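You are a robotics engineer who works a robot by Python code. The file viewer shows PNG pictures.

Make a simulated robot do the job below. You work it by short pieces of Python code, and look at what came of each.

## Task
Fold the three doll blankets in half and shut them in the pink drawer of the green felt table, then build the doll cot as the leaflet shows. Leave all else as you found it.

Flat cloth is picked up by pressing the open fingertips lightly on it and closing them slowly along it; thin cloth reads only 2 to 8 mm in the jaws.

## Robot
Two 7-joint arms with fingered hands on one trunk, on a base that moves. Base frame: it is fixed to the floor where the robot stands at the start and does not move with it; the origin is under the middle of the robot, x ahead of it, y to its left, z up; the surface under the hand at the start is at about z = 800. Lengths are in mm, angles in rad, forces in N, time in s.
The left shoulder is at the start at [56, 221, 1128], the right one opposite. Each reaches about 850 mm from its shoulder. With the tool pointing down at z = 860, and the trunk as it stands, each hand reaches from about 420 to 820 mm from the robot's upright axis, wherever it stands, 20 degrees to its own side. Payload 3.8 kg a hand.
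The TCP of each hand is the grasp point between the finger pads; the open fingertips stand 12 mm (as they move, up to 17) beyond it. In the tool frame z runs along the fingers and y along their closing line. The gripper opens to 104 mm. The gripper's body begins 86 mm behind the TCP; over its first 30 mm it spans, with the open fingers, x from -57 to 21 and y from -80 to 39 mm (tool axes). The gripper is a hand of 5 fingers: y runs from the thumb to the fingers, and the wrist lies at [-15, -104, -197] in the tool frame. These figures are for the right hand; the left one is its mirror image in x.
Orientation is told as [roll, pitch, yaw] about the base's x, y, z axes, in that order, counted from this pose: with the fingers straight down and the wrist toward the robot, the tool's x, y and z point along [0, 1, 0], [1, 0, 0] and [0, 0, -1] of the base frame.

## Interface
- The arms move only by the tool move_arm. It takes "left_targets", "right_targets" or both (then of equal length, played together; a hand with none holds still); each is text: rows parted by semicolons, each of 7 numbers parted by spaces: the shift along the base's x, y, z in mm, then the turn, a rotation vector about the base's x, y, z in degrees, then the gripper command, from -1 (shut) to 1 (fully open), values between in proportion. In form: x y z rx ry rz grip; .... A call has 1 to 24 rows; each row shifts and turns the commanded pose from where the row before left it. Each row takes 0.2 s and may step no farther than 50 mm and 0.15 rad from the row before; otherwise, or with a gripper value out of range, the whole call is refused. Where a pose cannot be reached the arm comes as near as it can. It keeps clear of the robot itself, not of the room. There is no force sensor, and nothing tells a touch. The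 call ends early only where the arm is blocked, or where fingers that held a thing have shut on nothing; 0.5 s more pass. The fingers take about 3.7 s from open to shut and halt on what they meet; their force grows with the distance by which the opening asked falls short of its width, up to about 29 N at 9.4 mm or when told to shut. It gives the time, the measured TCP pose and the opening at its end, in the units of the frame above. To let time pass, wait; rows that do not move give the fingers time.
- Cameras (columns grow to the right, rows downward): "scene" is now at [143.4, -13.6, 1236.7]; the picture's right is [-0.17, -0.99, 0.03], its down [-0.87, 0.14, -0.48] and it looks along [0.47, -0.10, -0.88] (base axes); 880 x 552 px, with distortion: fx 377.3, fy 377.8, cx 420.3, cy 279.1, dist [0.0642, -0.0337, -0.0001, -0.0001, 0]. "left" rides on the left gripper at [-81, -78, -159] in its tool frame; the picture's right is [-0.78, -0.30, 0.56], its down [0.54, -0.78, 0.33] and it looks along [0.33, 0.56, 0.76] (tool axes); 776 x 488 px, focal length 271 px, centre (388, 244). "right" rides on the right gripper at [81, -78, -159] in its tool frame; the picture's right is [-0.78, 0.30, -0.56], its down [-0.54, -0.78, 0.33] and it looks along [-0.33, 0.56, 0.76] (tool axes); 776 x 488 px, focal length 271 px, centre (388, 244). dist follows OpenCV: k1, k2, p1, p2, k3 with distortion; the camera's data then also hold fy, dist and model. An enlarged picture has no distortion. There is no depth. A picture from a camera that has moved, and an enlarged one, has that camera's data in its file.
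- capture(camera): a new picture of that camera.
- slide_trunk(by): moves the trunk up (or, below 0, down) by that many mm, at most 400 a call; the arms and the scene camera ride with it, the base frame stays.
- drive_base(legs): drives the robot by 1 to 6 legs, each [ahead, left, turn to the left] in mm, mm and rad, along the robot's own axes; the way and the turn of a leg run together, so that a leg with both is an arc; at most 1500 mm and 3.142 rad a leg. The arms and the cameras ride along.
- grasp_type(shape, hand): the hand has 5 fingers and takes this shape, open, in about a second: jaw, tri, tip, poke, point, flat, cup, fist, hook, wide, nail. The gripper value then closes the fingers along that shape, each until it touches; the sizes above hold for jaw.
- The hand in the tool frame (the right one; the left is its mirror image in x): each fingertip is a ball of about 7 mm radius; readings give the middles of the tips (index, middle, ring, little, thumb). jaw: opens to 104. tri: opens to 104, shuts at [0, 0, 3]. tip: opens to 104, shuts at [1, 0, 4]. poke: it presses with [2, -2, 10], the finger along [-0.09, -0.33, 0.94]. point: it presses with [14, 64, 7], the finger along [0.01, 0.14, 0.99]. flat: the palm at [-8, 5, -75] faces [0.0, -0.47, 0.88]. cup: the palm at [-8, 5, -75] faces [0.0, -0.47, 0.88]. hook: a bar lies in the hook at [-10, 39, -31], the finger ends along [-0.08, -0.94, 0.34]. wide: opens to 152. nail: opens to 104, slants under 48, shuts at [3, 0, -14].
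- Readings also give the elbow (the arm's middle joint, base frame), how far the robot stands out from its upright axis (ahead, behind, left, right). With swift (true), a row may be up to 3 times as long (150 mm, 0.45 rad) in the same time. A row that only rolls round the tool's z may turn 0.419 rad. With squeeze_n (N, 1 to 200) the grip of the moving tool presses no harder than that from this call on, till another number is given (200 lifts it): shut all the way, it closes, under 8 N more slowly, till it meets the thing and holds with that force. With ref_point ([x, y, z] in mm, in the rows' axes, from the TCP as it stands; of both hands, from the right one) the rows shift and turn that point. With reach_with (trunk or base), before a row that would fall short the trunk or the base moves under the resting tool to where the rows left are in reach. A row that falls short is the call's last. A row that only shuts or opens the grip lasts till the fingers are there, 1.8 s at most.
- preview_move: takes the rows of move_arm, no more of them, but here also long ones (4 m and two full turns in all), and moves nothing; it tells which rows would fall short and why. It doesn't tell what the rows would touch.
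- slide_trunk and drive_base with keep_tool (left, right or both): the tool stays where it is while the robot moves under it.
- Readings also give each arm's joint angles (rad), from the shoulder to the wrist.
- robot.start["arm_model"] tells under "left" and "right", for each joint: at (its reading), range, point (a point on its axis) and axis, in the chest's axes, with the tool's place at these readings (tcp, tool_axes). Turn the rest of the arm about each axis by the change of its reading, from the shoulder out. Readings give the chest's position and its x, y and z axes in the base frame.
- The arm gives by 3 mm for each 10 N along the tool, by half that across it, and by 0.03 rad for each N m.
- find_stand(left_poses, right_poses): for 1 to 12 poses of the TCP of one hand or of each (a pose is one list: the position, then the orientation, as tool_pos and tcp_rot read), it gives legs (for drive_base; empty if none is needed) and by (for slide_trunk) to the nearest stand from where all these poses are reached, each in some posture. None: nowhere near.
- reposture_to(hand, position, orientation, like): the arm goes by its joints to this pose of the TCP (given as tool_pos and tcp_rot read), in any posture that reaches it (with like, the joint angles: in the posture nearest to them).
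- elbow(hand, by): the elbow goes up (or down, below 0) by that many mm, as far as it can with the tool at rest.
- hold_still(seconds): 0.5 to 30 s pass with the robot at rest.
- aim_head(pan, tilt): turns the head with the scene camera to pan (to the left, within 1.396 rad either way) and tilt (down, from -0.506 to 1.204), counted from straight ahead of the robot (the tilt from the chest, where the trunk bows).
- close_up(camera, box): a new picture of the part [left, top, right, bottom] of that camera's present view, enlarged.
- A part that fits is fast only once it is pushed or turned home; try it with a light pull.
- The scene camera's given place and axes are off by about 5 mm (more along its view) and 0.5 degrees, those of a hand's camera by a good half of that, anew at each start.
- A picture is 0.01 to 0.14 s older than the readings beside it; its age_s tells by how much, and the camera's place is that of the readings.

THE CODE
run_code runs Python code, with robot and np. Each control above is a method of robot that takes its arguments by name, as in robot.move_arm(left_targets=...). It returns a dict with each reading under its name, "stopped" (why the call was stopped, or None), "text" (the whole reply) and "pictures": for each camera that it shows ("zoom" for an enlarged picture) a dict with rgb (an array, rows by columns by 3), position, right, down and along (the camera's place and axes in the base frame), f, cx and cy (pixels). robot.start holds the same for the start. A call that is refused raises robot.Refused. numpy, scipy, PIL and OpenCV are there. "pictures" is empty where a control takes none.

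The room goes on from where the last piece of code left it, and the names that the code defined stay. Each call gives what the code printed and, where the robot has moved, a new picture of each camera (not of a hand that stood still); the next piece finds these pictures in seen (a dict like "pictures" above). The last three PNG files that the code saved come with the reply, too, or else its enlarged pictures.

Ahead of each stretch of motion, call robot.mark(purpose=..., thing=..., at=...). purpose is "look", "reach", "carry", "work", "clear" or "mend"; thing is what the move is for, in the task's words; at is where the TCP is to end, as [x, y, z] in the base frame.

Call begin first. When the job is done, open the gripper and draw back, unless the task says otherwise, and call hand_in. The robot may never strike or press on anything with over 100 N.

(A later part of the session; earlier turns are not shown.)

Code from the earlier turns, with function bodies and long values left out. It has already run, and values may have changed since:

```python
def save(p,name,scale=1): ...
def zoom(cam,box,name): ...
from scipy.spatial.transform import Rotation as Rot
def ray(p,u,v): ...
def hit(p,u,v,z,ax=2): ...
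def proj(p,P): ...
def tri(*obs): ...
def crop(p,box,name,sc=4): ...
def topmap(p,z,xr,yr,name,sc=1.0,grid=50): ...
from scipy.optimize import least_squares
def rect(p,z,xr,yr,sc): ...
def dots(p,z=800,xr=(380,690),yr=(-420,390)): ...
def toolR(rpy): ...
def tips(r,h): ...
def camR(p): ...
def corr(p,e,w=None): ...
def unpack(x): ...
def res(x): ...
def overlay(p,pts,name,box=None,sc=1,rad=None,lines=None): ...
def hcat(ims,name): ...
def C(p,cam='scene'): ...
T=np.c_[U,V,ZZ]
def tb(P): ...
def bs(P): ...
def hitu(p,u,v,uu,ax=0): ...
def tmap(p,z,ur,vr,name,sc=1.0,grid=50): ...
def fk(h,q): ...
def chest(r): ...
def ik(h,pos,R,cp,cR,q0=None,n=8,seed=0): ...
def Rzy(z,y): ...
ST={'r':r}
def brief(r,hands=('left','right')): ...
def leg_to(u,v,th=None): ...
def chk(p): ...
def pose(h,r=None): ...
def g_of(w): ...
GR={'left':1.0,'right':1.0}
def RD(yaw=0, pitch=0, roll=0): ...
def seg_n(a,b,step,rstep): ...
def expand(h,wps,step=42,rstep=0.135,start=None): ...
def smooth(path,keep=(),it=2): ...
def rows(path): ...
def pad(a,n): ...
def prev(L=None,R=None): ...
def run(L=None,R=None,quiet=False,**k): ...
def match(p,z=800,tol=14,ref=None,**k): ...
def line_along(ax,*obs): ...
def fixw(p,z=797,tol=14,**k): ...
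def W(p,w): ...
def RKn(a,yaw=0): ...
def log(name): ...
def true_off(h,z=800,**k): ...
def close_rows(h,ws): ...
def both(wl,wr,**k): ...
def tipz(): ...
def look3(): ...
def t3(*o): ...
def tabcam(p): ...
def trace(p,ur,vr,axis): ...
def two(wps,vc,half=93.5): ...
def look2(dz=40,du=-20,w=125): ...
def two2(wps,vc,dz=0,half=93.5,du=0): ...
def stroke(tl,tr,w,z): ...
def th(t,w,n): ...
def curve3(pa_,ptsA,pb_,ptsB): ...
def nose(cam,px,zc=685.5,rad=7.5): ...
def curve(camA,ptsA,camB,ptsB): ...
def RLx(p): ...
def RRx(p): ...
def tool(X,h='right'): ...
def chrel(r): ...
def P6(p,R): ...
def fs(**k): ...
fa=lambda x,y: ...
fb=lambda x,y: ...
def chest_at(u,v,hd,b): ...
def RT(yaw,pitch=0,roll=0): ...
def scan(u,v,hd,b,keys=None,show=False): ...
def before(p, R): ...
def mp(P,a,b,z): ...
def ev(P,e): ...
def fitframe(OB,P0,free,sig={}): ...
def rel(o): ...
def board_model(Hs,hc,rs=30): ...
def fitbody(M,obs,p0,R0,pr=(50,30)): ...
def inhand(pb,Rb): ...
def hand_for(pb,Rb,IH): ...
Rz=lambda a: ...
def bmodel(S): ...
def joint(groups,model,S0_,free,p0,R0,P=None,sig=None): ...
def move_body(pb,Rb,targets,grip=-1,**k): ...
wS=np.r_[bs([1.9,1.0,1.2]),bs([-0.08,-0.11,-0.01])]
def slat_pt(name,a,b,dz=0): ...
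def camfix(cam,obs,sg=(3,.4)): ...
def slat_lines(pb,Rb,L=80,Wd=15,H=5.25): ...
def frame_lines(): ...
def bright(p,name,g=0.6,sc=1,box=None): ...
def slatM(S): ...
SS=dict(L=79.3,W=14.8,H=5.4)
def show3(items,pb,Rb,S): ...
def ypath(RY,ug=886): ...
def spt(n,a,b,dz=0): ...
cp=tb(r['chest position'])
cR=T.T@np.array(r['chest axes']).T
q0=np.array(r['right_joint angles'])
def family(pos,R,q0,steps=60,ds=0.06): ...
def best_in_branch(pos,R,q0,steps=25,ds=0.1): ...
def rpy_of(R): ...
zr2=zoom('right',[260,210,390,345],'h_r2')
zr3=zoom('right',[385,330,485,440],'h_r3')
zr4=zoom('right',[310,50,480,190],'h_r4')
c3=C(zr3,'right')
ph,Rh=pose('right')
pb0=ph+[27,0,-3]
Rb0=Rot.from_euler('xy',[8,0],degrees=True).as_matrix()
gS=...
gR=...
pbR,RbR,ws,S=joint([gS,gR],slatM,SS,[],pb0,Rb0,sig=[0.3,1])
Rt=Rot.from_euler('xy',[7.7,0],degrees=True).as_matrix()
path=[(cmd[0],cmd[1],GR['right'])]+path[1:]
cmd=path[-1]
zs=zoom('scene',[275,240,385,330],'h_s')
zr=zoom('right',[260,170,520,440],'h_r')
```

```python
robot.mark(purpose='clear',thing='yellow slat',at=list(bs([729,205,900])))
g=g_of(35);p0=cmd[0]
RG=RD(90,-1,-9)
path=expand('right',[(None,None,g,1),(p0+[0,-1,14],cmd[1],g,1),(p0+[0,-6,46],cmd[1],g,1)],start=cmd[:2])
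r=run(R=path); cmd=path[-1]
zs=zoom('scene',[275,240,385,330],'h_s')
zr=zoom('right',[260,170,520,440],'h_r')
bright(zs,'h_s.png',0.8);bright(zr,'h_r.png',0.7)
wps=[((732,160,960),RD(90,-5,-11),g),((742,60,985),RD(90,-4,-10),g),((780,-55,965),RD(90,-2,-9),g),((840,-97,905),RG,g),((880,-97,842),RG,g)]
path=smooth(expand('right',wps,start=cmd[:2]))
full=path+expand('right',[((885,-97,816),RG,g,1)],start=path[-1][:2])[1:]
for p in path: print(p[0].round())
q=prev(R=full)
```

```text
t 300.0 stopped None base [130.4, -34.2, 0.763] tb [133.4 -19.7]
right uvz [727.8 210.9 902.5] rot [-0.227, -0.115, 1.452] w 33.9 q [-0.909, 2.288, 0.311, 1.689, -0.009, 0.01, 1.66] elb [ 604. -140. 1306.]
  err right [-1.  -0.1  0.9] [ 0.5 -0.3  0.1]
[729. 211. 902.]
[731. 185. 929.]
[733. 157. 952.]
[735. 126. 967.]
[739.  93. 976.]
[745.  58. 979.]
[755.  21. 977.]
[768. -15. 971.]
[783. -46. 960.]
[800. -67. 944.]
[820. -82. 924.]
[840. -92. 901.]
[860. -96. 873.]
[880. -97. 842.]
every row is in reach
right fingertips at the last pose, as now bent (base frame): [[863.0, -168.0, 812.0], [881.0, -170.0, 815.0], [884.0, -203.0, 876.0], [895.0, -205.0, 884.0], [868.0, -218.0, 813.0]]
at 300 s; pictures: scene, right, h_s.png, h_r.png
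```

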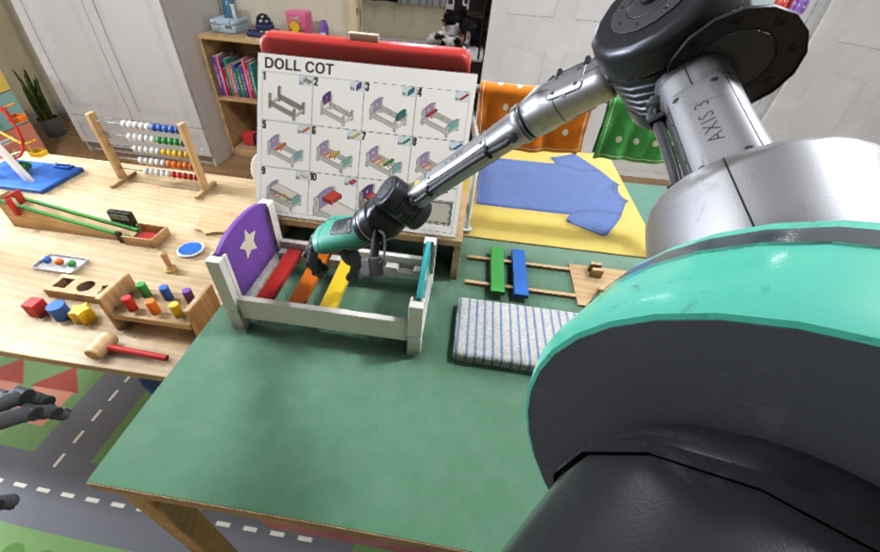

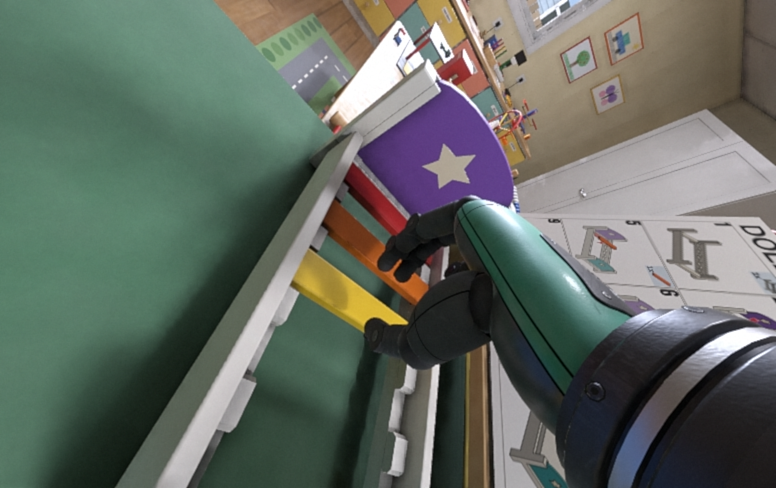

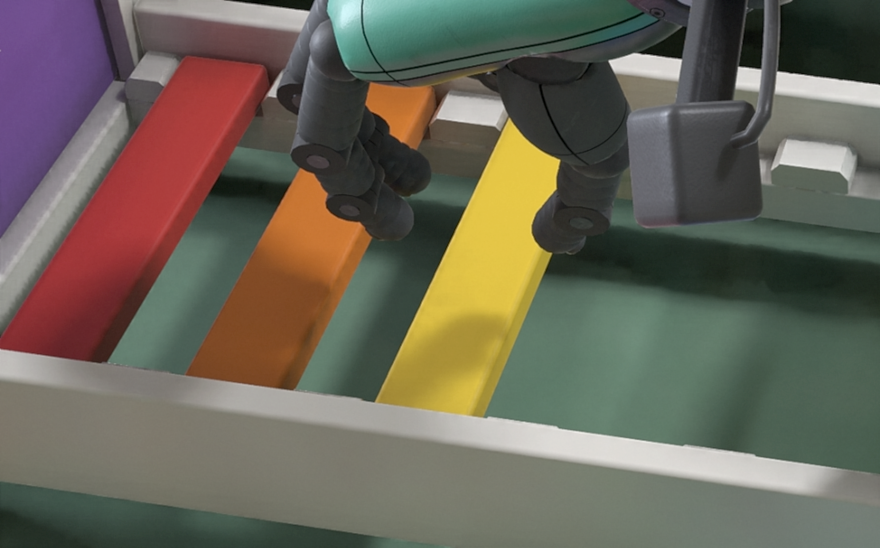

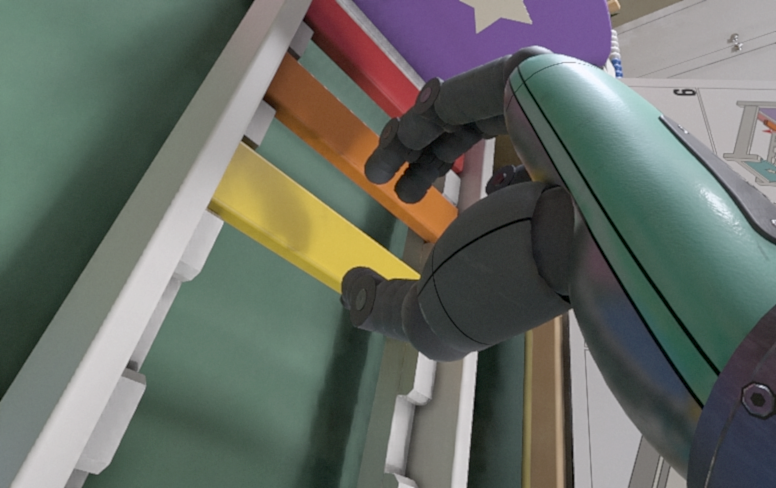

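```python
robot.mark(purpose='reach',thing='green slat',at=list(bs([885,-97,816])))
r=run(R=path[:11]); cmd=path[10]
def upd():
    global cp,cR,q0
    r=ST['r'];cp=tb(r['chest position']);cR=T.T@np.array(r['chest axes']).T;q0=np.array(r['right_joint angles'])
upd()
print(best_in_branch((885,-97,816),RG,q0))
def sim_repost(tgt,R,like):
    pl=cR.T@(np.array(tgt)-cp);Rl=cR.T@R
    def f(q):
        p,Rq,_=fk('right',q);return np.r_[(p-pl),200*Rot.from_matrix(Rq@Rl.T).as_rotvec(),2*(q-like)]
    so=least_squares(f,np.array(like,float));qt=so.x
    P=np.array([cp+cR@fk('right',q0+(qt-q0)*t)[0] for t in np.linspace(0,1,7)])
    print(tgt,qt.round(2),np.linalg.norm(so.fun[:6]).round(1),P.round().tolist());return qt
for q1 in(0.2,0.6,1.0):
    sim_repost((878,-98,850),RG,[q1,1.3,-0.6-q1,0.9,q0[4],q0[5],q0[6]])
q=prev(R=full[10:])
```

```text
t 302.9 stopped None base [130.4, -34.2, 0.763] tb [133.4 -19.7]
right uvz [820.2 -81.3 925.5] rot [-0.153, -0.026, 1.465] w 33.9 q [0.068, 1.927, -0.703, 1.51, -0.175, 0.663, 1.381] elb [ 554. -303. 1302.]
  err right [0.2 0.8 1.2] [0.2 0.2 0.2]
(array([ 0.23,  1.08, -0.01,  0.89, -1.39,  1.13,  1.58]), np.float64(0.85), np.float64(0.0))
(878, -98, 850) [ 0.46  1.44 -0.79  1.04 -0.73  0.89  1.51] 0.0 [[820.0, -81.0, 926.0], [835.0, -88.0, 920.0], [848.0, -95.0, 910.0], [859.0, -99.0, 898.0], [867.0, -102.0, 883.0], [874.0, -101.0, 867.0], [878.0, -98.0, 850.0]]
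(878, -98, 850) [ 0.77  1.47 -1.17  1.04 -0.63  0.87  1.47] 0.0 [[820.0, -81.0, 926.0], [836.0, -98.0, 919.0], [848.0, -110.0, 907.0], [857.0, -116.0, 892.0], [864.0, -115.0, 876.0], [871.0, -109.0, 862.0], [878.0, -98.0, 850.0]]
(878, -98, 850) [ 1.12  1.47 -1.58  1.04 -0.55  0.85  1.44] 0.0 [[820.0, -81.0, 926.0], [836.0, -107.0, 917.0], [845.0, -123.0, 901.0], [852.0, -129.0, 883.0], [858.0, -125.0, 866.0], [866.0, -113.0, 854.0], [878.0, -98.0, 850.0]]
every row is in reach
right fingertips at the last pose, as now bent (base frame): [[863.0, -168.0, 812.0], [881.0, -170.0, 815.0], [884.0, -203.0, 875.0], [895.0, -205.0, 884.0], [868.0, -218.0, 813.0]]
at 303 s; pictures: scene, right
```

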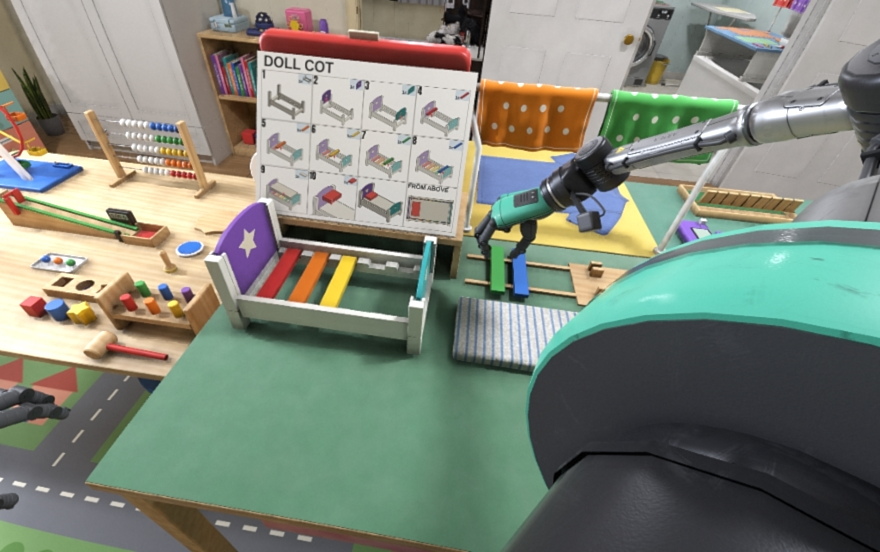

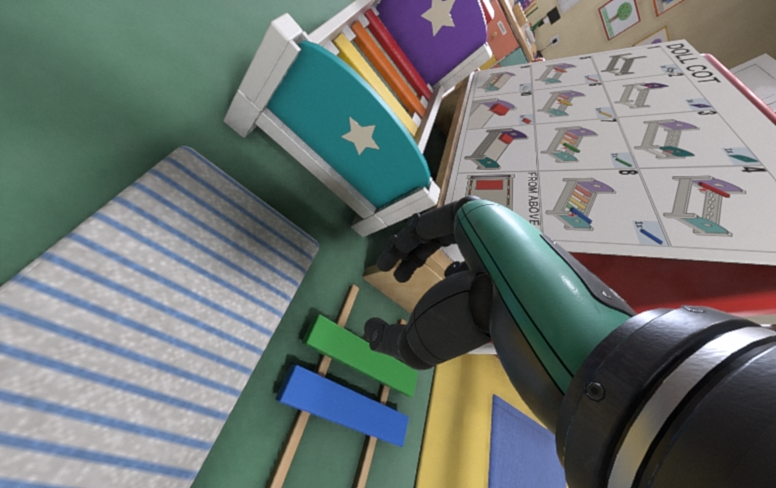

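```python
r=robot.reposture_to(hand='right',position=[float(x) for x in bs([881,-96,843])],orientation=[float(x) for x in rpy_of(RG)],like=[0.46,1.42,-0.79,1.02,-0.73,0.9,1.5]); brief(r,['right'])
zs=zoom('scene',[460,220,560,310],'h_s')
zr=zoom('right',[250,170,520,440],'h_r')
bright(zs,'h_s.png',0.7);bright(zr,'h_r.png',0.7)
```

```text
t 304.5 stopped None base [130.4, -34.1, 0.763] tb [133.3 -19.6]
right uvz [880.9 -95.7 843. ] rot [-0.159, -0.019, 1.465] w 33.9 q [0.457, 1.405, -0.763, 0.998, -0.764, 0.908, 1.508] elb [ 572. -288. 1163.]
at 304 s; pictures: scene, right, h_s.png, h_r.png
```

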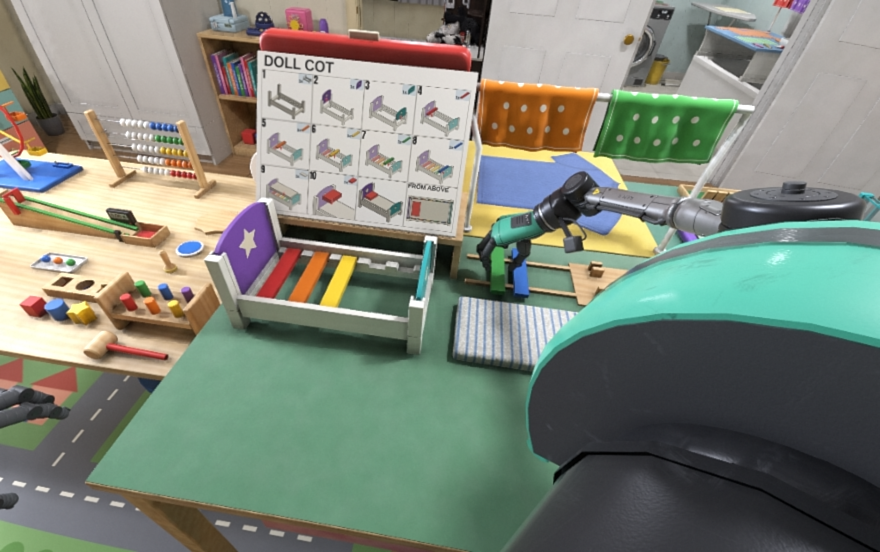

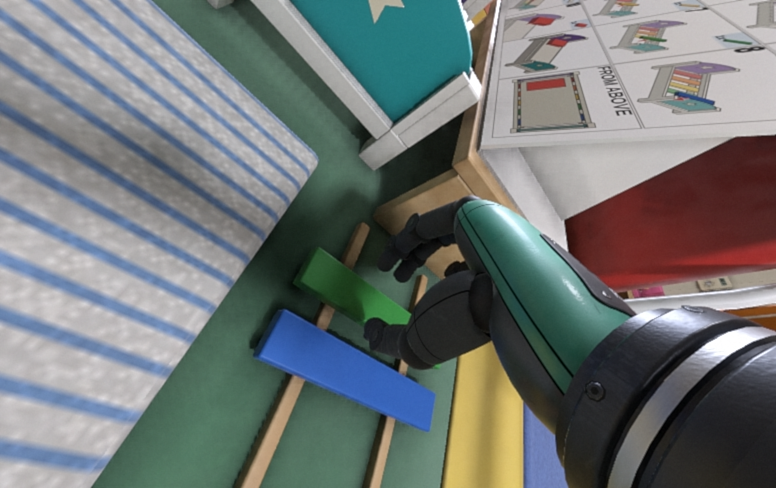

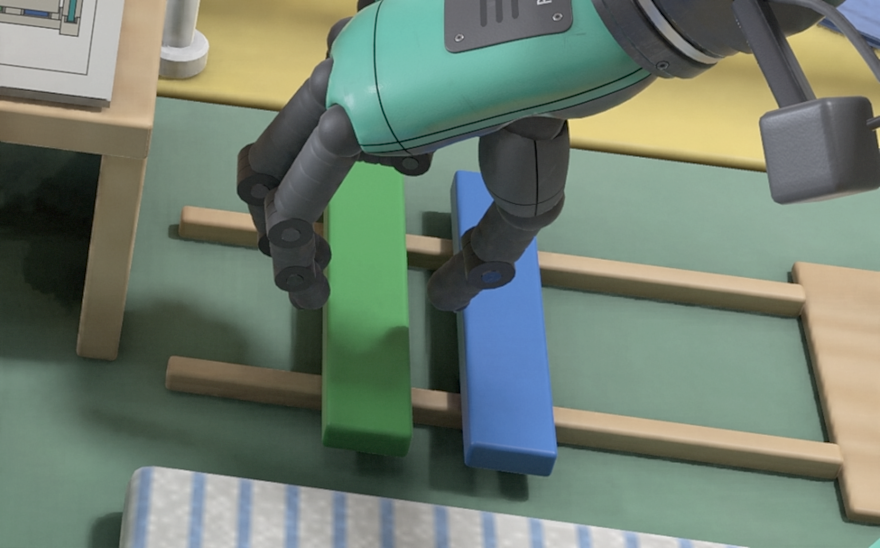

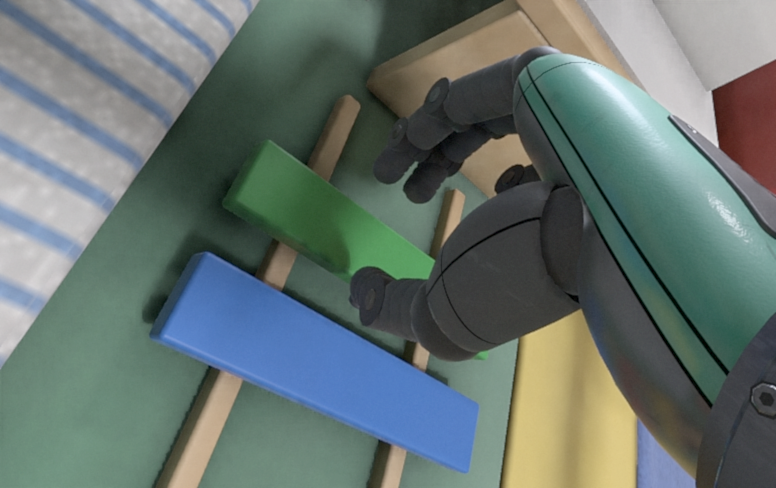

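```python
cr=C(zr,'right');cs=W(C(zs),wS)
obs=[(spt('green',-1,1),270,138),(spt('green',-1,-1),237,203),(spt('green',-1,-1,-10.4),221,206),(spt('blue',-1,1),208,251),(spt('blue',-1,-1),160,335),(spt('blue',-1,-1,-10.4),148,337),(spt('blue',1,-1),469,473),(spt('blue',1,1),479,403)]
w=camfix(cr,obs);cw=W(cr,w)
ph,Rh=pose('right')
for n,a,b in(('idx tip',(309,291),(391,165)),('mid tip',(312,254),(421,186)),('thumb',(449,291),(369,287)),('idxDIP',(293,278),(398,131)),('idxPIP',(290,235),(436,94)),('thDIP',(490,275),(370,299))):
    X,e=t3((cs,*a),(cw,*b));print(n,X,e,(Rh.T@(X-ph)).round(1))
tp=tips(ST['r'],'right');print(tb(tp[0]).round(1),tb(tp[1]).round(1),tb(tp[4]).round(1))
print(np.round(hitu(cs,428,291,886),1),np.round(hitu(cs,330,291,878),1))
```

```text
res 2.6 shift at TCP [5.6 0.  1.6]
idx tip [880.4 -69.6 840.9] [0.6 0.6] [ 0.8 26.   2.5]
mid tip [897.4 -70.1 844. ] [0.3 0.3] [-16.4  25.5   2.1]
thumb [ 889.8 -119.6  841. ] [0.1 0.1] [ -8.4 -24.    2.9]
idxDIP [870.5 -62.3 852.9] [0.2 0.2] [  8.7  33.6 -10.8]
idxPIP [864.  -57.3 877. ] [0.2 0.2] [ 11.3  39.1 -35.5]
thDIP [ 878.2 -129.6  859.3] [0.4 0.4] [  0.1 -33.6 -17.2]
[872.5 -71.3 838.2] [890.2 -71.6 840.3] [ 882.3 -120.3  840.2]
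[ 886.  -111.7  842.8] [878.  -76.8 843.4]
at 304 s; pictures: none, as the robot has not moved
```

```python
gp=np.array([883.5,-95.0,814.9]);g=g_of(35)
path=expand('right',[((883,-95,828),RG,g,1),((883.5,-95,819),RG,g,1),(gp,RG,g,1)])
q=prev(R=path)
if 'every row is in reach' in q['text']:
    r=run(R=path); cmd=path[-1]
    if np.linalg.norm(pose('right')[0]-gp)<2:
        path=expand('right',[(gp,RG,g_of(15),1)],start=cmd[:2]); r=run(R=path,squeeze_n=8); print(r['right_fingertips'])
    zs=zoom('scene',[465,235,545,305],'h_s')
    zr=zoom('right',[280,190,500,400],'h_r')
    bright(zs,'h_s.png',0.7);bright(zr,'h_r.png',0.7)
```

```text
every row is in reach
right fingertips at the last pose, as now bent (base frame): [[862.0, -167.0, 810.0], [880.0, -169.0, 813.0], [883.0, -201.0, 873.0], [894.0, -203.0, 882.0], [866.0, -216.0, 812.0]]
t 305.5 stopped None base [130.4, -34.2, 0.763] tb [133.4 -19.7]
right uvz [883.5 -94.8 815.3] rot [-0.15, -0.019, 1.456] w 34.3 q [0.49, 1.312, -0.766, 0.89, -0.806, 0.927, 1.473] elb [ 573. -274. 1140.]
  err right [-0.   0.2  0.4] [ 0.1  0.4 -0.3]
t 306.8 stopped None base [130.4, -34.2, 0.763] tb [133.4 -19.7]
right uvz [883.6 -94.8 815.1] rot [-0.15, -0.017, 1.455] w 27.3 q [0.49, 1.312, -0.766, 0.892, -0.806, 0.925, 1.475] elb [ 573. -274. 1140.]
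  err right [0.1 0.2 0.2] [-0.   0.4 -0.4]
[[8.7, 19.0, 3.5], [-8.8, 20.2, 4.4], [-24.7, -6.8, -61.1], [-35.8, -8.4, -67.4], [0.2, -20.3, 2.5]]
at 307 s; pictures: scene, right, h_s.png, h_r.png
```

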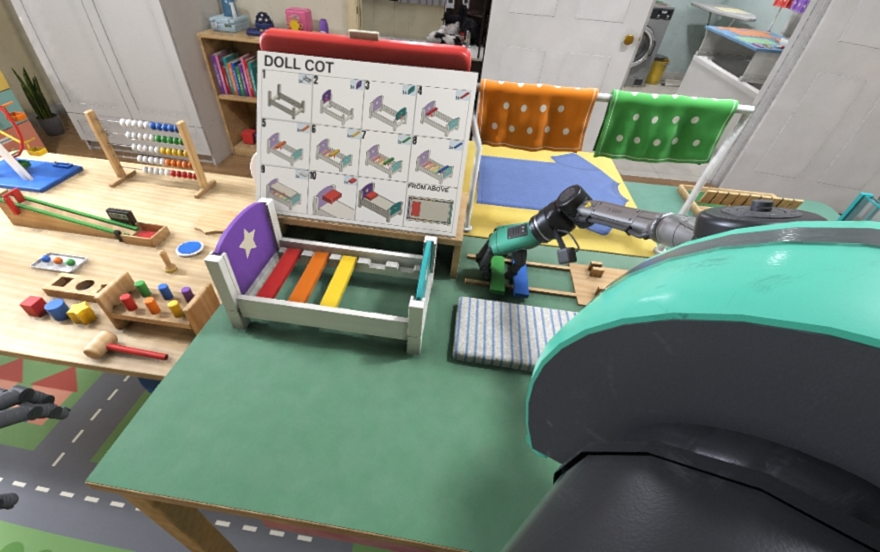

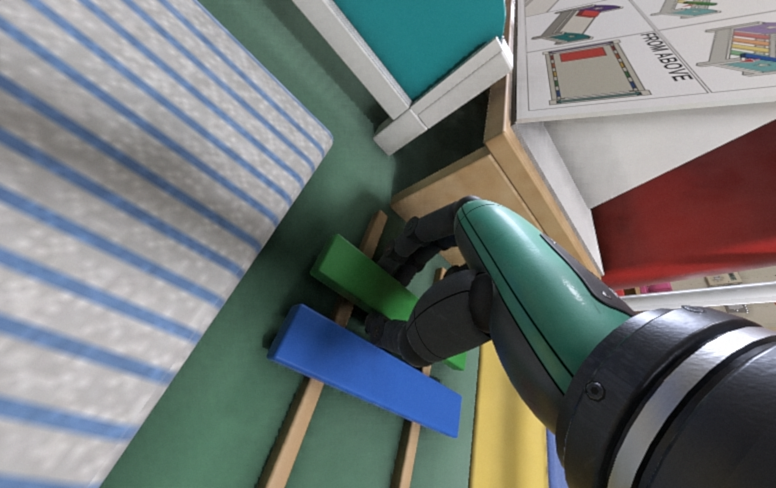

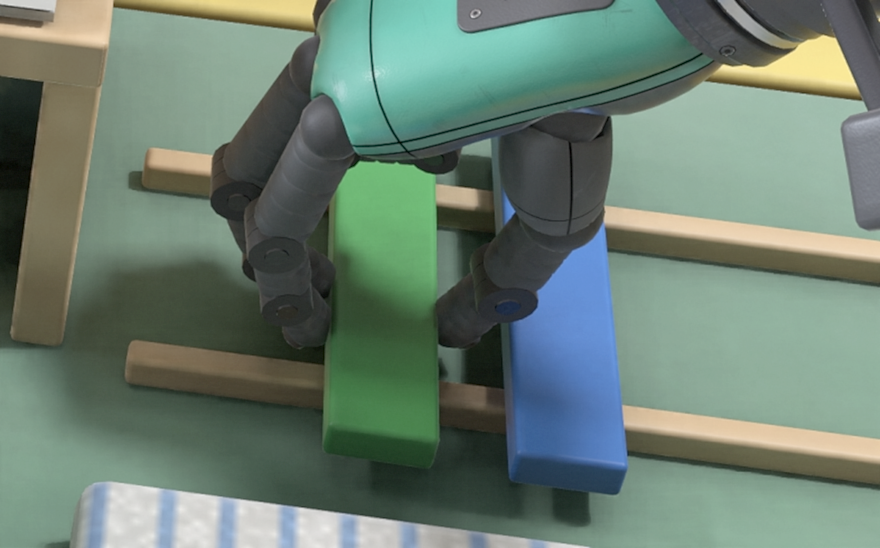

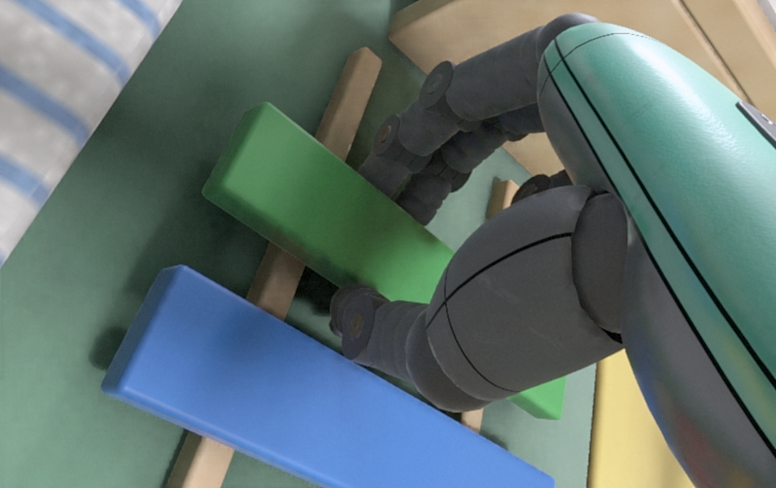

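```python
robot.mark(purpose='carry',thing='green slat',at=list(bs([728,159,855])))
g=GR['right']; RP=RD(90,-2,-10)
wps=[(gp+[0,0,11],RG,g,1),(gp+[-4,0,35],RG,g,1),((800,-92,925),RG,g),((735,-55,982),RD(90,-1,-10),g),((728,70,990),RP,g),((728,150,965),RP,g),((728,159,893),RP,g)]
path=smooth(expand('right',wps,start=cmd[:2]),keep=(1,2))
for p in path: print(p[0].round())
q=prev(R=path)
if 'every row is in reach' in q['text']:
    r=run(R=path); cmd=path[-1]
    zs=zoom('scene',[295,235,435,345],'h_s')
    zr2=zoom('right',[230,190,390,360],'h_r2')
    zr3=zoom('right',[375,325,485,445],'h_r3')
    bright(zs,'h_s.png',0.8);bright(zr2,'h_r2.png',0.8);bright(zr3,'h_r3.png',0.8)
```

```text
[884. -95. 815.]
[884. -95. 826.]
[880. -95. 850.]
[853. -94. 875.]
[827. -92. 900.]
[802. -88. 923.]
[779. -79. 944.]
[758. -66. 962.]
[742. -44. 976.]
[734. -12. 984.]
[730.  28. 986.]
[729.  69. 984.]
[728. 108. 975.]
[728. 137. 956.]
[728. 152. 928.]
[728. 159. 893.]
every row is in reach
right fingertips at the last pose, as now bent (base frame): [[736.0, 98.0, 888.0], [753.0, 97.0, 891.0], [754.0, 67.0, 957.0], [764.0, 65.0, 965.0], [739.0, 57.0, 889.0]]
t 310.3 stopped None base [130.5, -34.2, 0.763] tb [133.5 -19.7]
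right uvz [727.7 159.8 893.2] rot [-0.168, -0.032, 1.457] w 25.5 q [-0.803, 2.225, 0.19, 1.73, -0.374, 0.126, 1.99] elb [ 601. -166. 1313.]
  err right [-0.3  0.8  0.2] [-0.2  0.4 -0.2]
at 310 s; pictures: scene, right, h_s.png, h_r2.png, h_r3.png
```

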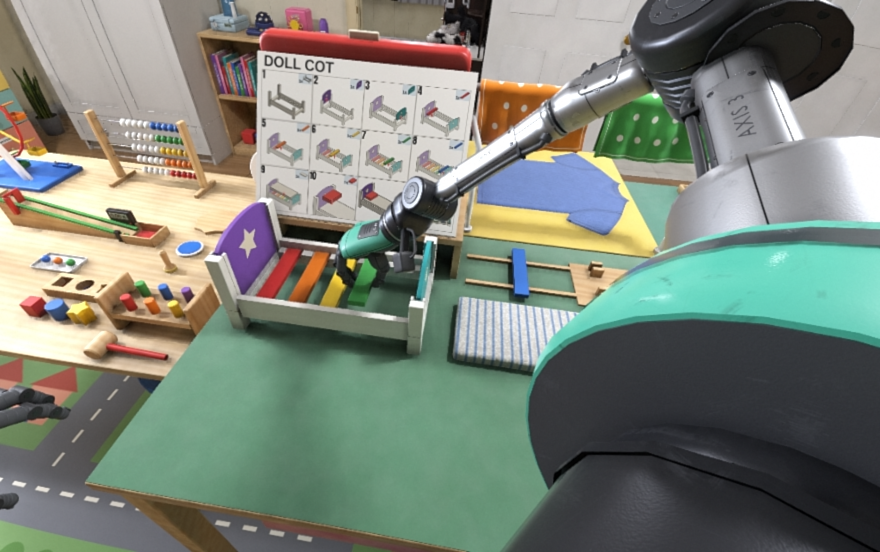

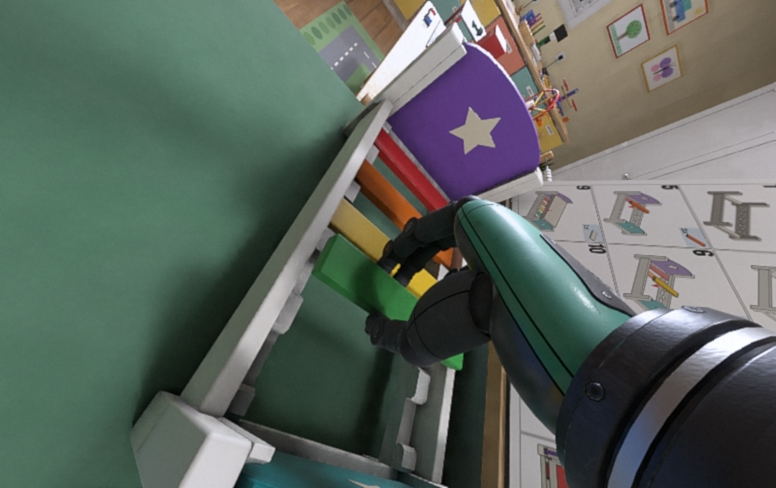

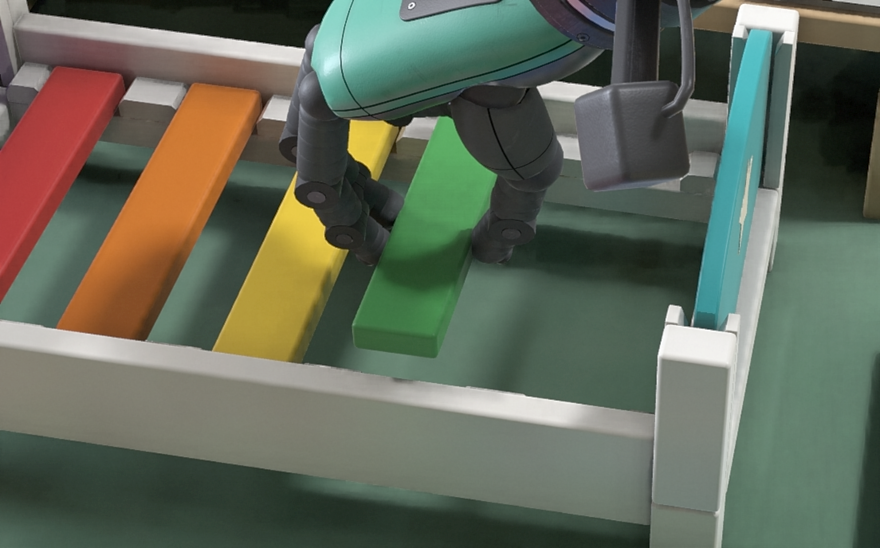

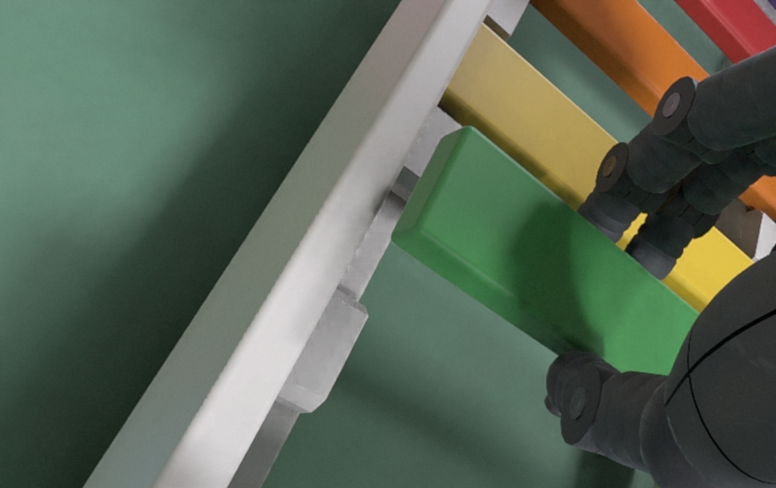

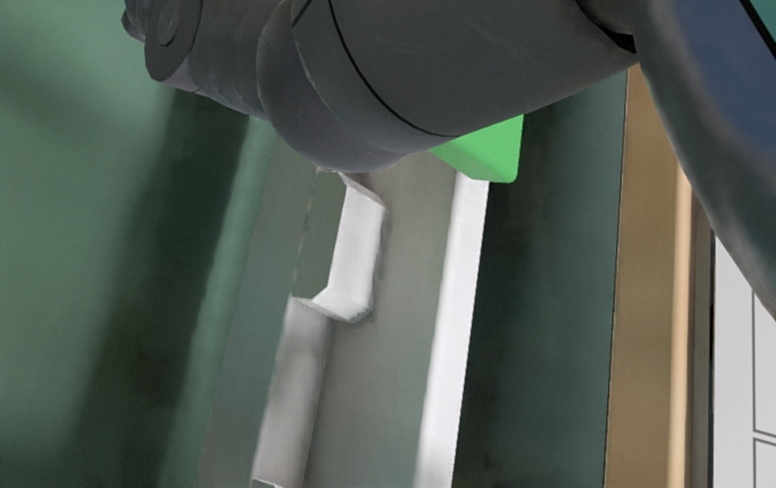

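```python
c3=C(zr3,'right');cfull=C(seen['right'],'right')
ph,Rh=pose('right');pb0=ph+[25,2,-1];Rb0=Rot.from_euler('xy',[1,1],degrees=True).as_matrix()
gS=[(W(C(zs),wS),[('-Do,-Lh+pw,zf',657,355),('-Do,-Lh-pw,zf',733,365),('Do,-Lh+pw,zf',739,4),('Do,-Lh-pw,zf',799,11)],[('nlt',353,326),('nlb',354,348),('nrt',437,336),('nrb',436,358)])]
gR=[(C(zr2,'right'),[('-65,-90+10.25,58.1',369,315),('-65,-90-10.25,58.1',325,401)],[('nlt',470,124),('nlb',442,137),('nrb',389,241),('nrt',415,232)]),
    (c3,[('68,-90+13.25,48.3',317,169),('68,-90-13.25,48.3',290,295),('68,-90-10.25,58.1',328,286),('68,-90+10.25,58.1',347,185)],[('frt',517,183),('frb',472,180)]),
    (cfull,[('-Do,Lh+pw,zt',456,23),('-Dc,Lh-pw,zt',467,52),('-Do,Lh-pw,0',343,131)],[])]
pbR,RbR,ws,S=joint([gS,gR],slatM,SS,[],pb0,Rb0,sig=[0.3,1])
show3([(W(c3,ws[1]),1),(W(C(zr2,'right'),ws[1]),1),(W(W(C(zs),wS),ws[0]),1)],pbR,RbR,S)
cs=W(W(C(zs),wS),ws[0])
# hand outline in the plane of the thumb / middle finger, relative to the slat centre
Rh=pose('right')[1]
for n,x,y,du in [('thumb DIP out',536,232,-8),('th mid',545,195,0),('th ring',560,175,-8),('th base',562,148,-8),('th base2',548,115,-10),('th base3',538,88,-12),('midPIP c',288,148,0),('midPIP out',278,148,0),('idxPIP c',314,197,-26),('idxDIP c',341,240,-20)]:
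    X=hitu(cs,x,y,pbR[0]-22+du);print(n,np.round(X-pbR,1))
```

```text
fr [2.1 3.7 2.  1.3] body [1.2 0.5 0.8 2.2]
  fr [2.5 4. ] body [0.5 0.8 1.1 1.2]
  fr [1.8 0.5 1.3 1.5] body [0.6 0.6]
  fr [1.9 0.9 0.4] body []
  cam [-0.2 -0.2 -0.1] [-0.07 -0.   -0.03]
  cam [-0.3  1.7  1.8] [-0.03  0.19  0.38]
pose [752.4 162.3 890.4] [-0.78  1.37  0.24] {}
thumb DIP out [-30.  -39.2  16.2]
th mid [-22.  -40.9  27.2]
th ring [-30.  -48.   44.6]
th base [-30.  -48.7  56.9]
th base2 [-32.  -44.4  72.3]
th base3 [-34.  -41.5  84.9]
midPIP c [-22.   52.7  32.9]
midPIP out [-22.   56.4  32.3]
idxPIP c [-48.   34.9  35.2]
idxDIP c [-42.   29.1  10.6]
at 310 s; pictures: o1.png, o2.png, o3.png
```

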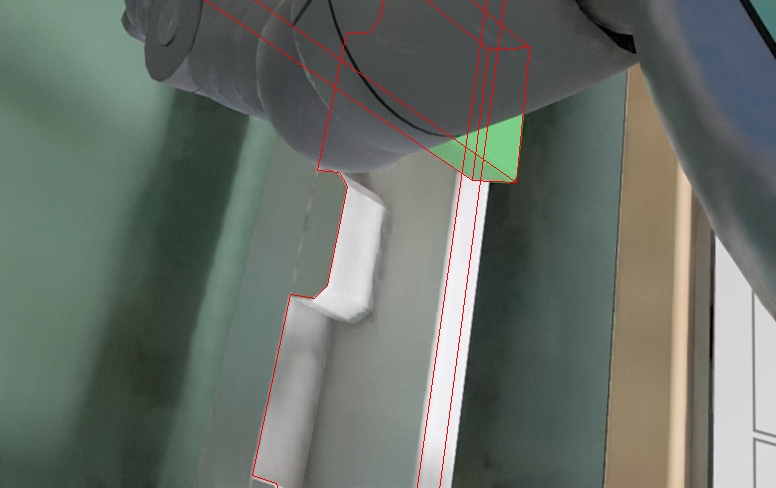

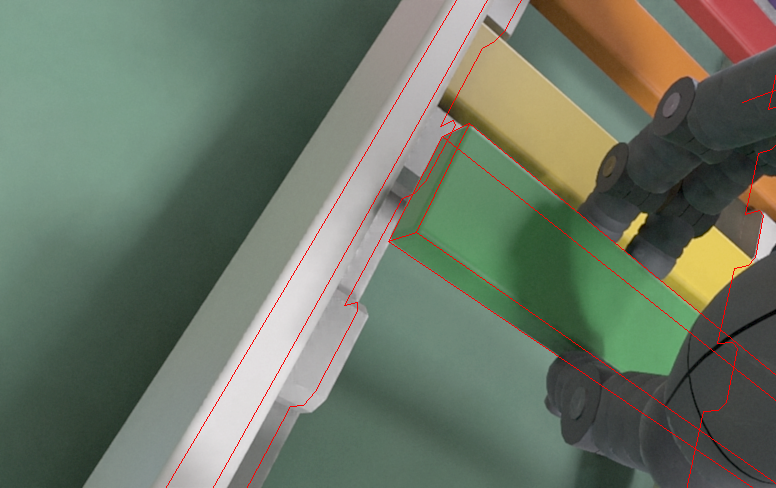

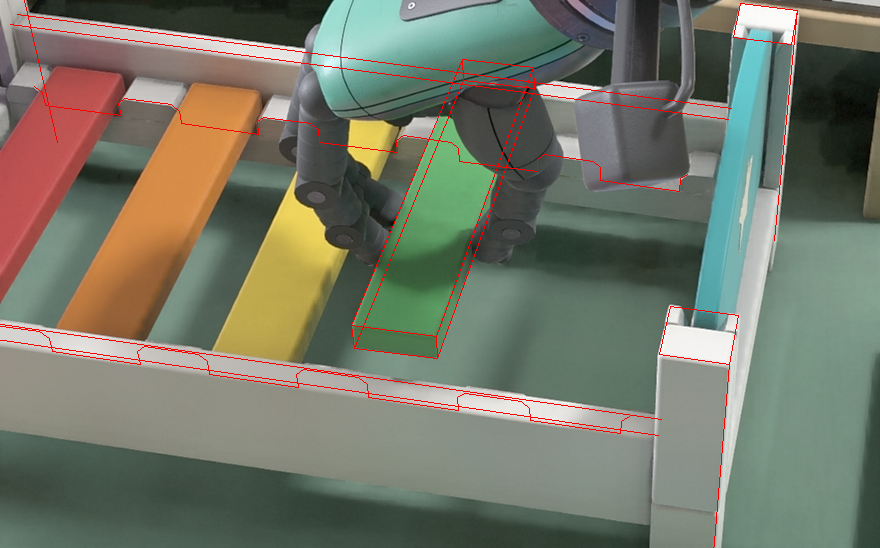

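```python
Rt=Rot.from_euler('xy',[1,0],degrees=True).as_matrix()
path=move_body(pbR,RbR,[((753.8,161.2,885),Rt,1),((753.8,161.2,873),Rt,1),((753.8,161.2,864),Rt,1),((753.8,161.2,858),Rt,1),((753.8,161.2,853.8),Rt,1)],grip=GR['right'])
IHr=inhand(pbR,RbR)
path=[(cmd[0],cmd[1],GR['right'])]+path[1:]
for p in path: print(p[0].round(1))
r=run(R=path); cmd=path[-1]
zs=zoom('scene',[320,215,445,335],'h_s')
zr=zoom('right',[220,170,520,488],'h_r')
zl=robot.capture(camera='left')['pictures']['left']
bright(zs,'h_s.png',0.8);bright(zr,'h_r.png',0.7);save(zl,'h_l.png')
```

```text
[728. 159. 893.]
[729.  158.7 887.1]
[729.  158.7 875.1]
[729.  158.7 866.1]
[729.  158.7 860.1]
[729.  158.7 855.9]
t 312.2 stopped None base [130.4, -34.2, 0.763] tb [133.4 -19.7]
right uvz [729.1 158.7 856.4] rot [-0.192, -0.063, 1.45] w 25.5 q [-0.972, 2.157, 0.309, 1.693, -0.398, 0.045, 1.918] elb [ 610. -171. 1279.]
  err right [ 0.1 -0.1  0.5] [-0.  -0.  -0.2]
at 312 s; pictures: scene, right, h_s.png, h_r.png, h_l.png
```

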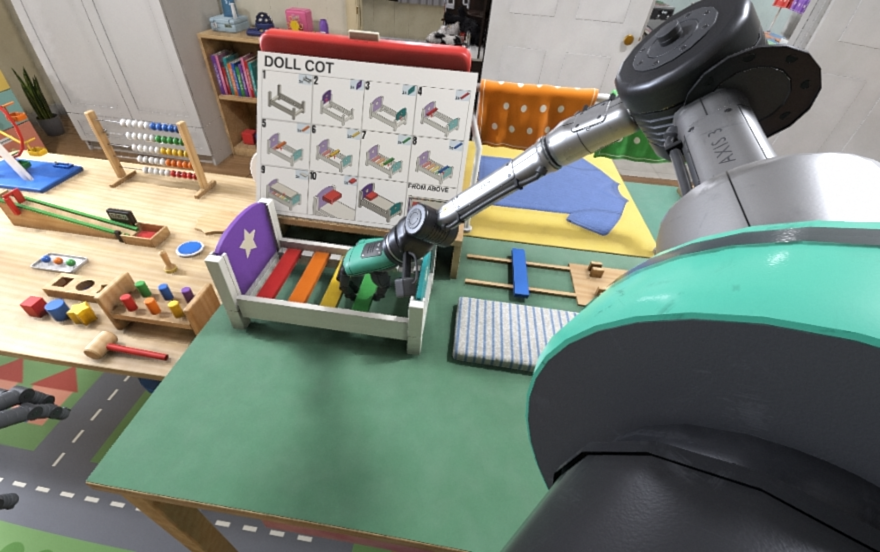

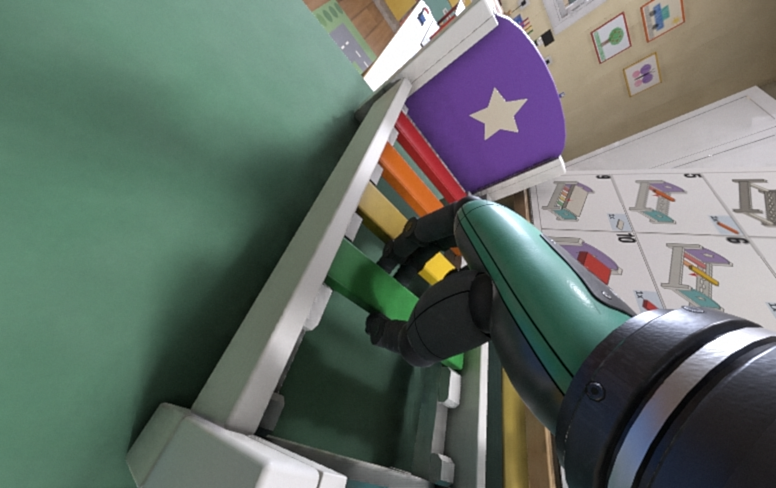

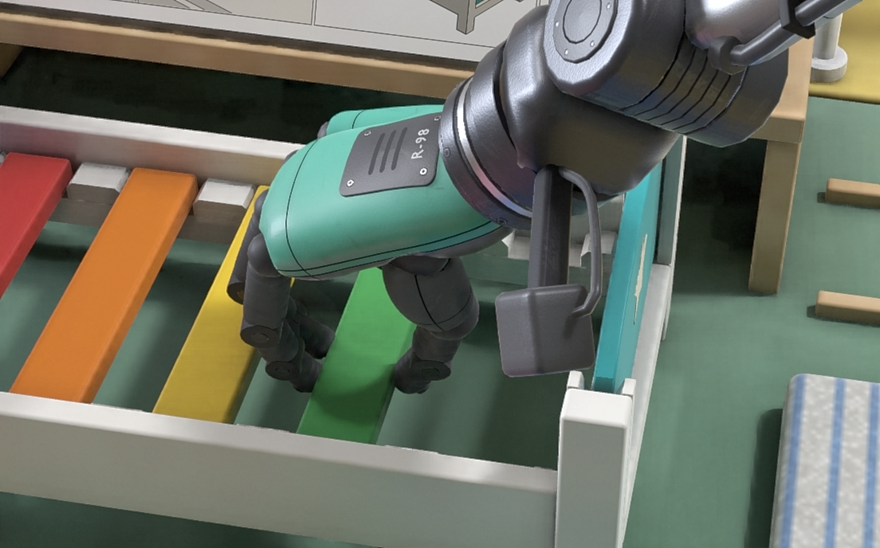

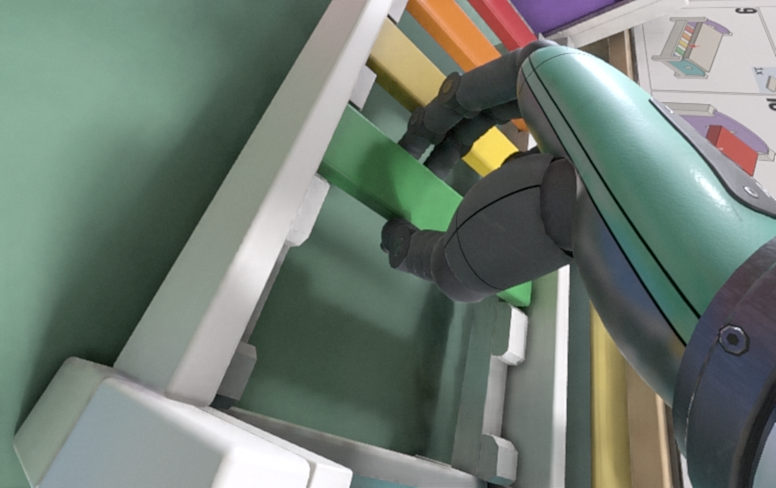

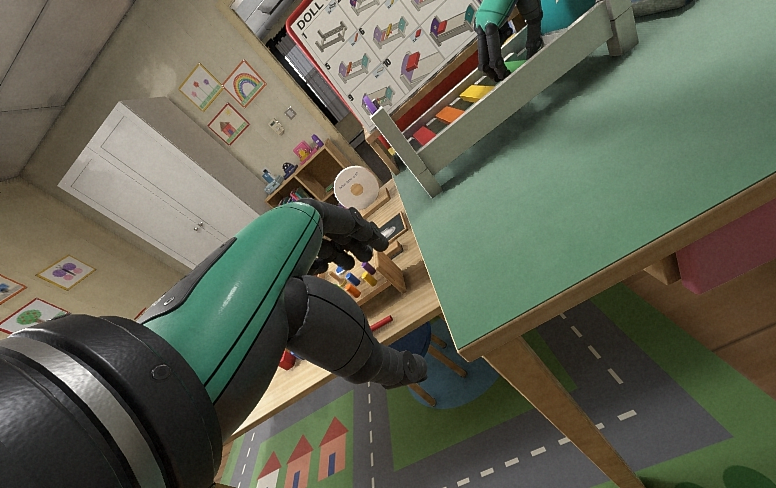

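```python
zs3=zoom('scene',[335,255,405,310],'h_s3'); zl2=zoom('left',[455,0,585,90],'h_l2'); zr5=zoom('right',[350,190,560,420],'h_r5')
bright(zs3,'h_s3.png',0.6);bright(zl2,'h_l2.png',0.6);bright(zr5,'h_r5.png',0.6)
```

```text
at 312 s; pictures: h_s3.png, h_l2.png, h_r5.png
```

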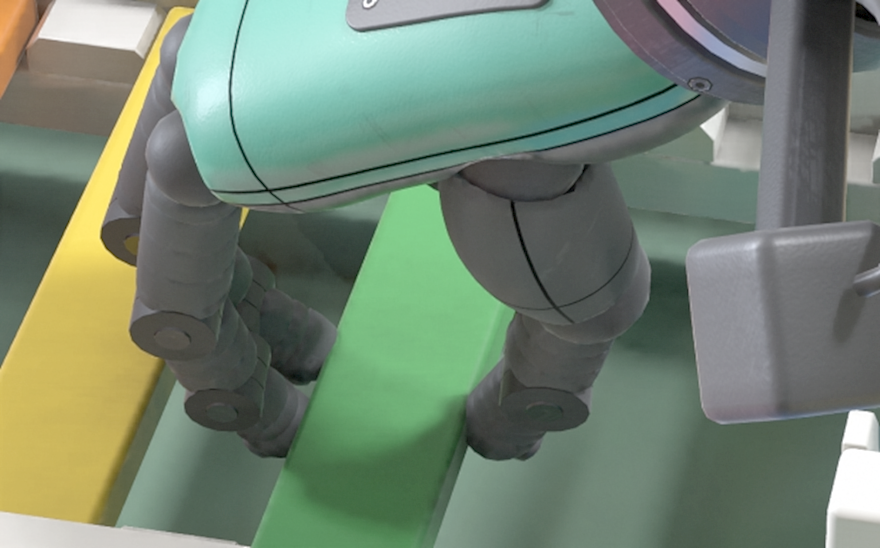

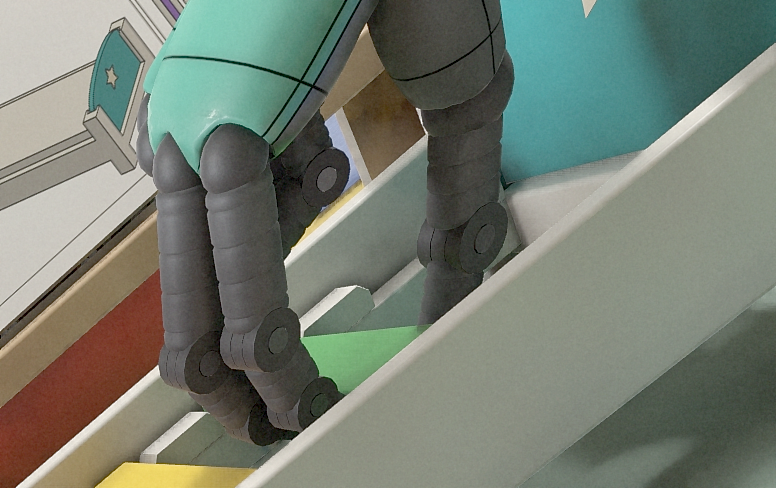

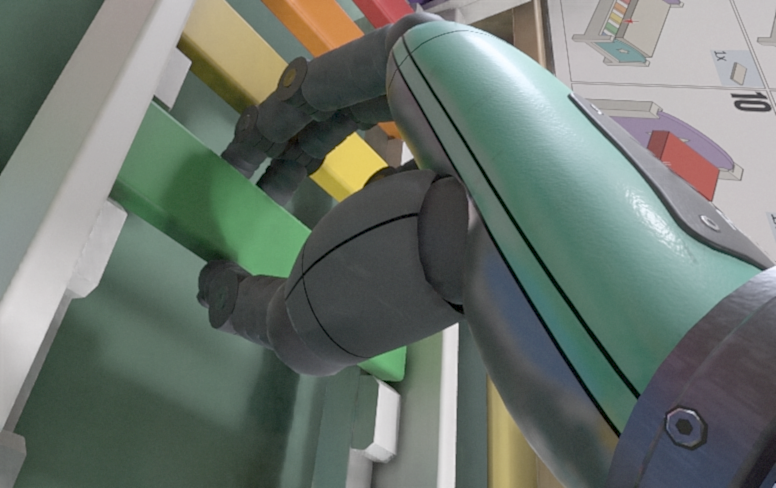

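```python
cs=W(C(zs3),wS);cw=W(C(zr5,'right'),ws[1]);cl=C(zl2,'left')
ph,Rh=pose('right');pbn=ph+Rh@IHr[0];print('slat',pbn)
def sph(obs,x0):
    def f(x):
        o=[]
        for c,L in obs:
            for a,b in L:
                O,d=ray(c,a,b);v=bs(x[:3])-O;o.append(np.linalg.norm(v-d*(v@d))-x[3])
        return np.array(o)
    so=least_squares(f,x0);return so.x,np.abs(so.fun).max()
loc=lambda X:(Rh.T@(X-pbn)).round(1)
x,e=sph([(cs,[(650,280),(640,318),(610,340),(560,338)]),(cw,[(268,325),(280,358),(310,374),(345,368)])],np.r_[pbn+[-30,-35,45],14]);print('thumb MCP',x.round(1),e,loc(x[:3]))
for n,a,b,c_ in [('idxPIP',(172,337),(291,78),(276,340)),('idxDIP',(222,410),(245,123),(319,403)),('thDIP',(545,412),(218,300),(484,240))]:
    X,e=t3((cs,*a),(cw,*b));print(n,X,e,loc(X),'left px',proj(cl,bs(X)).round(),c_)
dl=np.array([276,340])-proj(cl,bs(t3((cs,172,337),(cw,291,78))[0]))
for n,a,c_ in [('midPIP',(135,243),(210,364)),('midDIP',None,(265,422))]:
    if a: X,e=t3((cs,*a),(cl,*(np.array(c_)-dl)));print(n,X,e,loc(X))
    else:
        for u in(-22,-25): X=hitu(cl,*(np.array(c_)-dl),pbn[0]+u);print(n,X.round(1),loc(X))
print('thumb meta silhouette (scene)',[loc(hitu(cs,a,b,pbn[0]-34)) for a,b in[(610,165),(635,225),(650,280)]])
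print('heel',[loc(hitu(cs,a,b,pbn[0]-u)) for a,b,u in[(620,160,50),(680,140,50),(720,110,50),(680,140,30),(720,110,30)]])
```

```text
slat [753.901 161.02  854.306]
thumb MCP [729.5 125.7 896.9  12. ] 0.3744640760349469 [ 15.  -32.9 -48.5]
idxPIP [707.2 197.  888.8] [0.6 0.6] [ 40.1  37.6 -40.6] left px [258. 348.] (276, 340)
idxDIP [713.8 191.4 864.5] [0.9 0.9] [ 38.1  30.5 -15.9] left px [301. 412.] (319, 403)
thDIP [724.9 132.4 864.2] [1.3 1.3] [ 25.9 -28.3 -17. ] left px [460. 265.] (484, 240)
midPIP [726.8 209.1 891.9] [0.9 0.9] [ 20.5  50.  -39.2]
midDIP [731.9 200.  865.4] [ 20.4  39.4 -12.7]
midDIP [728.9 201.1 866.2] [ 23.2  40.5 -14.1]
thumb meta silhouette (scene) [array([ 17.3, -37.5, -86.6]), array([ 19.7, -42.7, -74. ]), array([ 22.1, -46.1, -61.7])]
heel [array([  29.9,  -41.9, -105.3]), array([  28.5,  -51.7, -112. ]), array([  26.9,  -57.9, -119.9]), array([ 12.3, -48.7, -90.8]), array([ 10.6, -55.1, -99.1])]
at 312 s; pictures: none, as the robot has not moved
```

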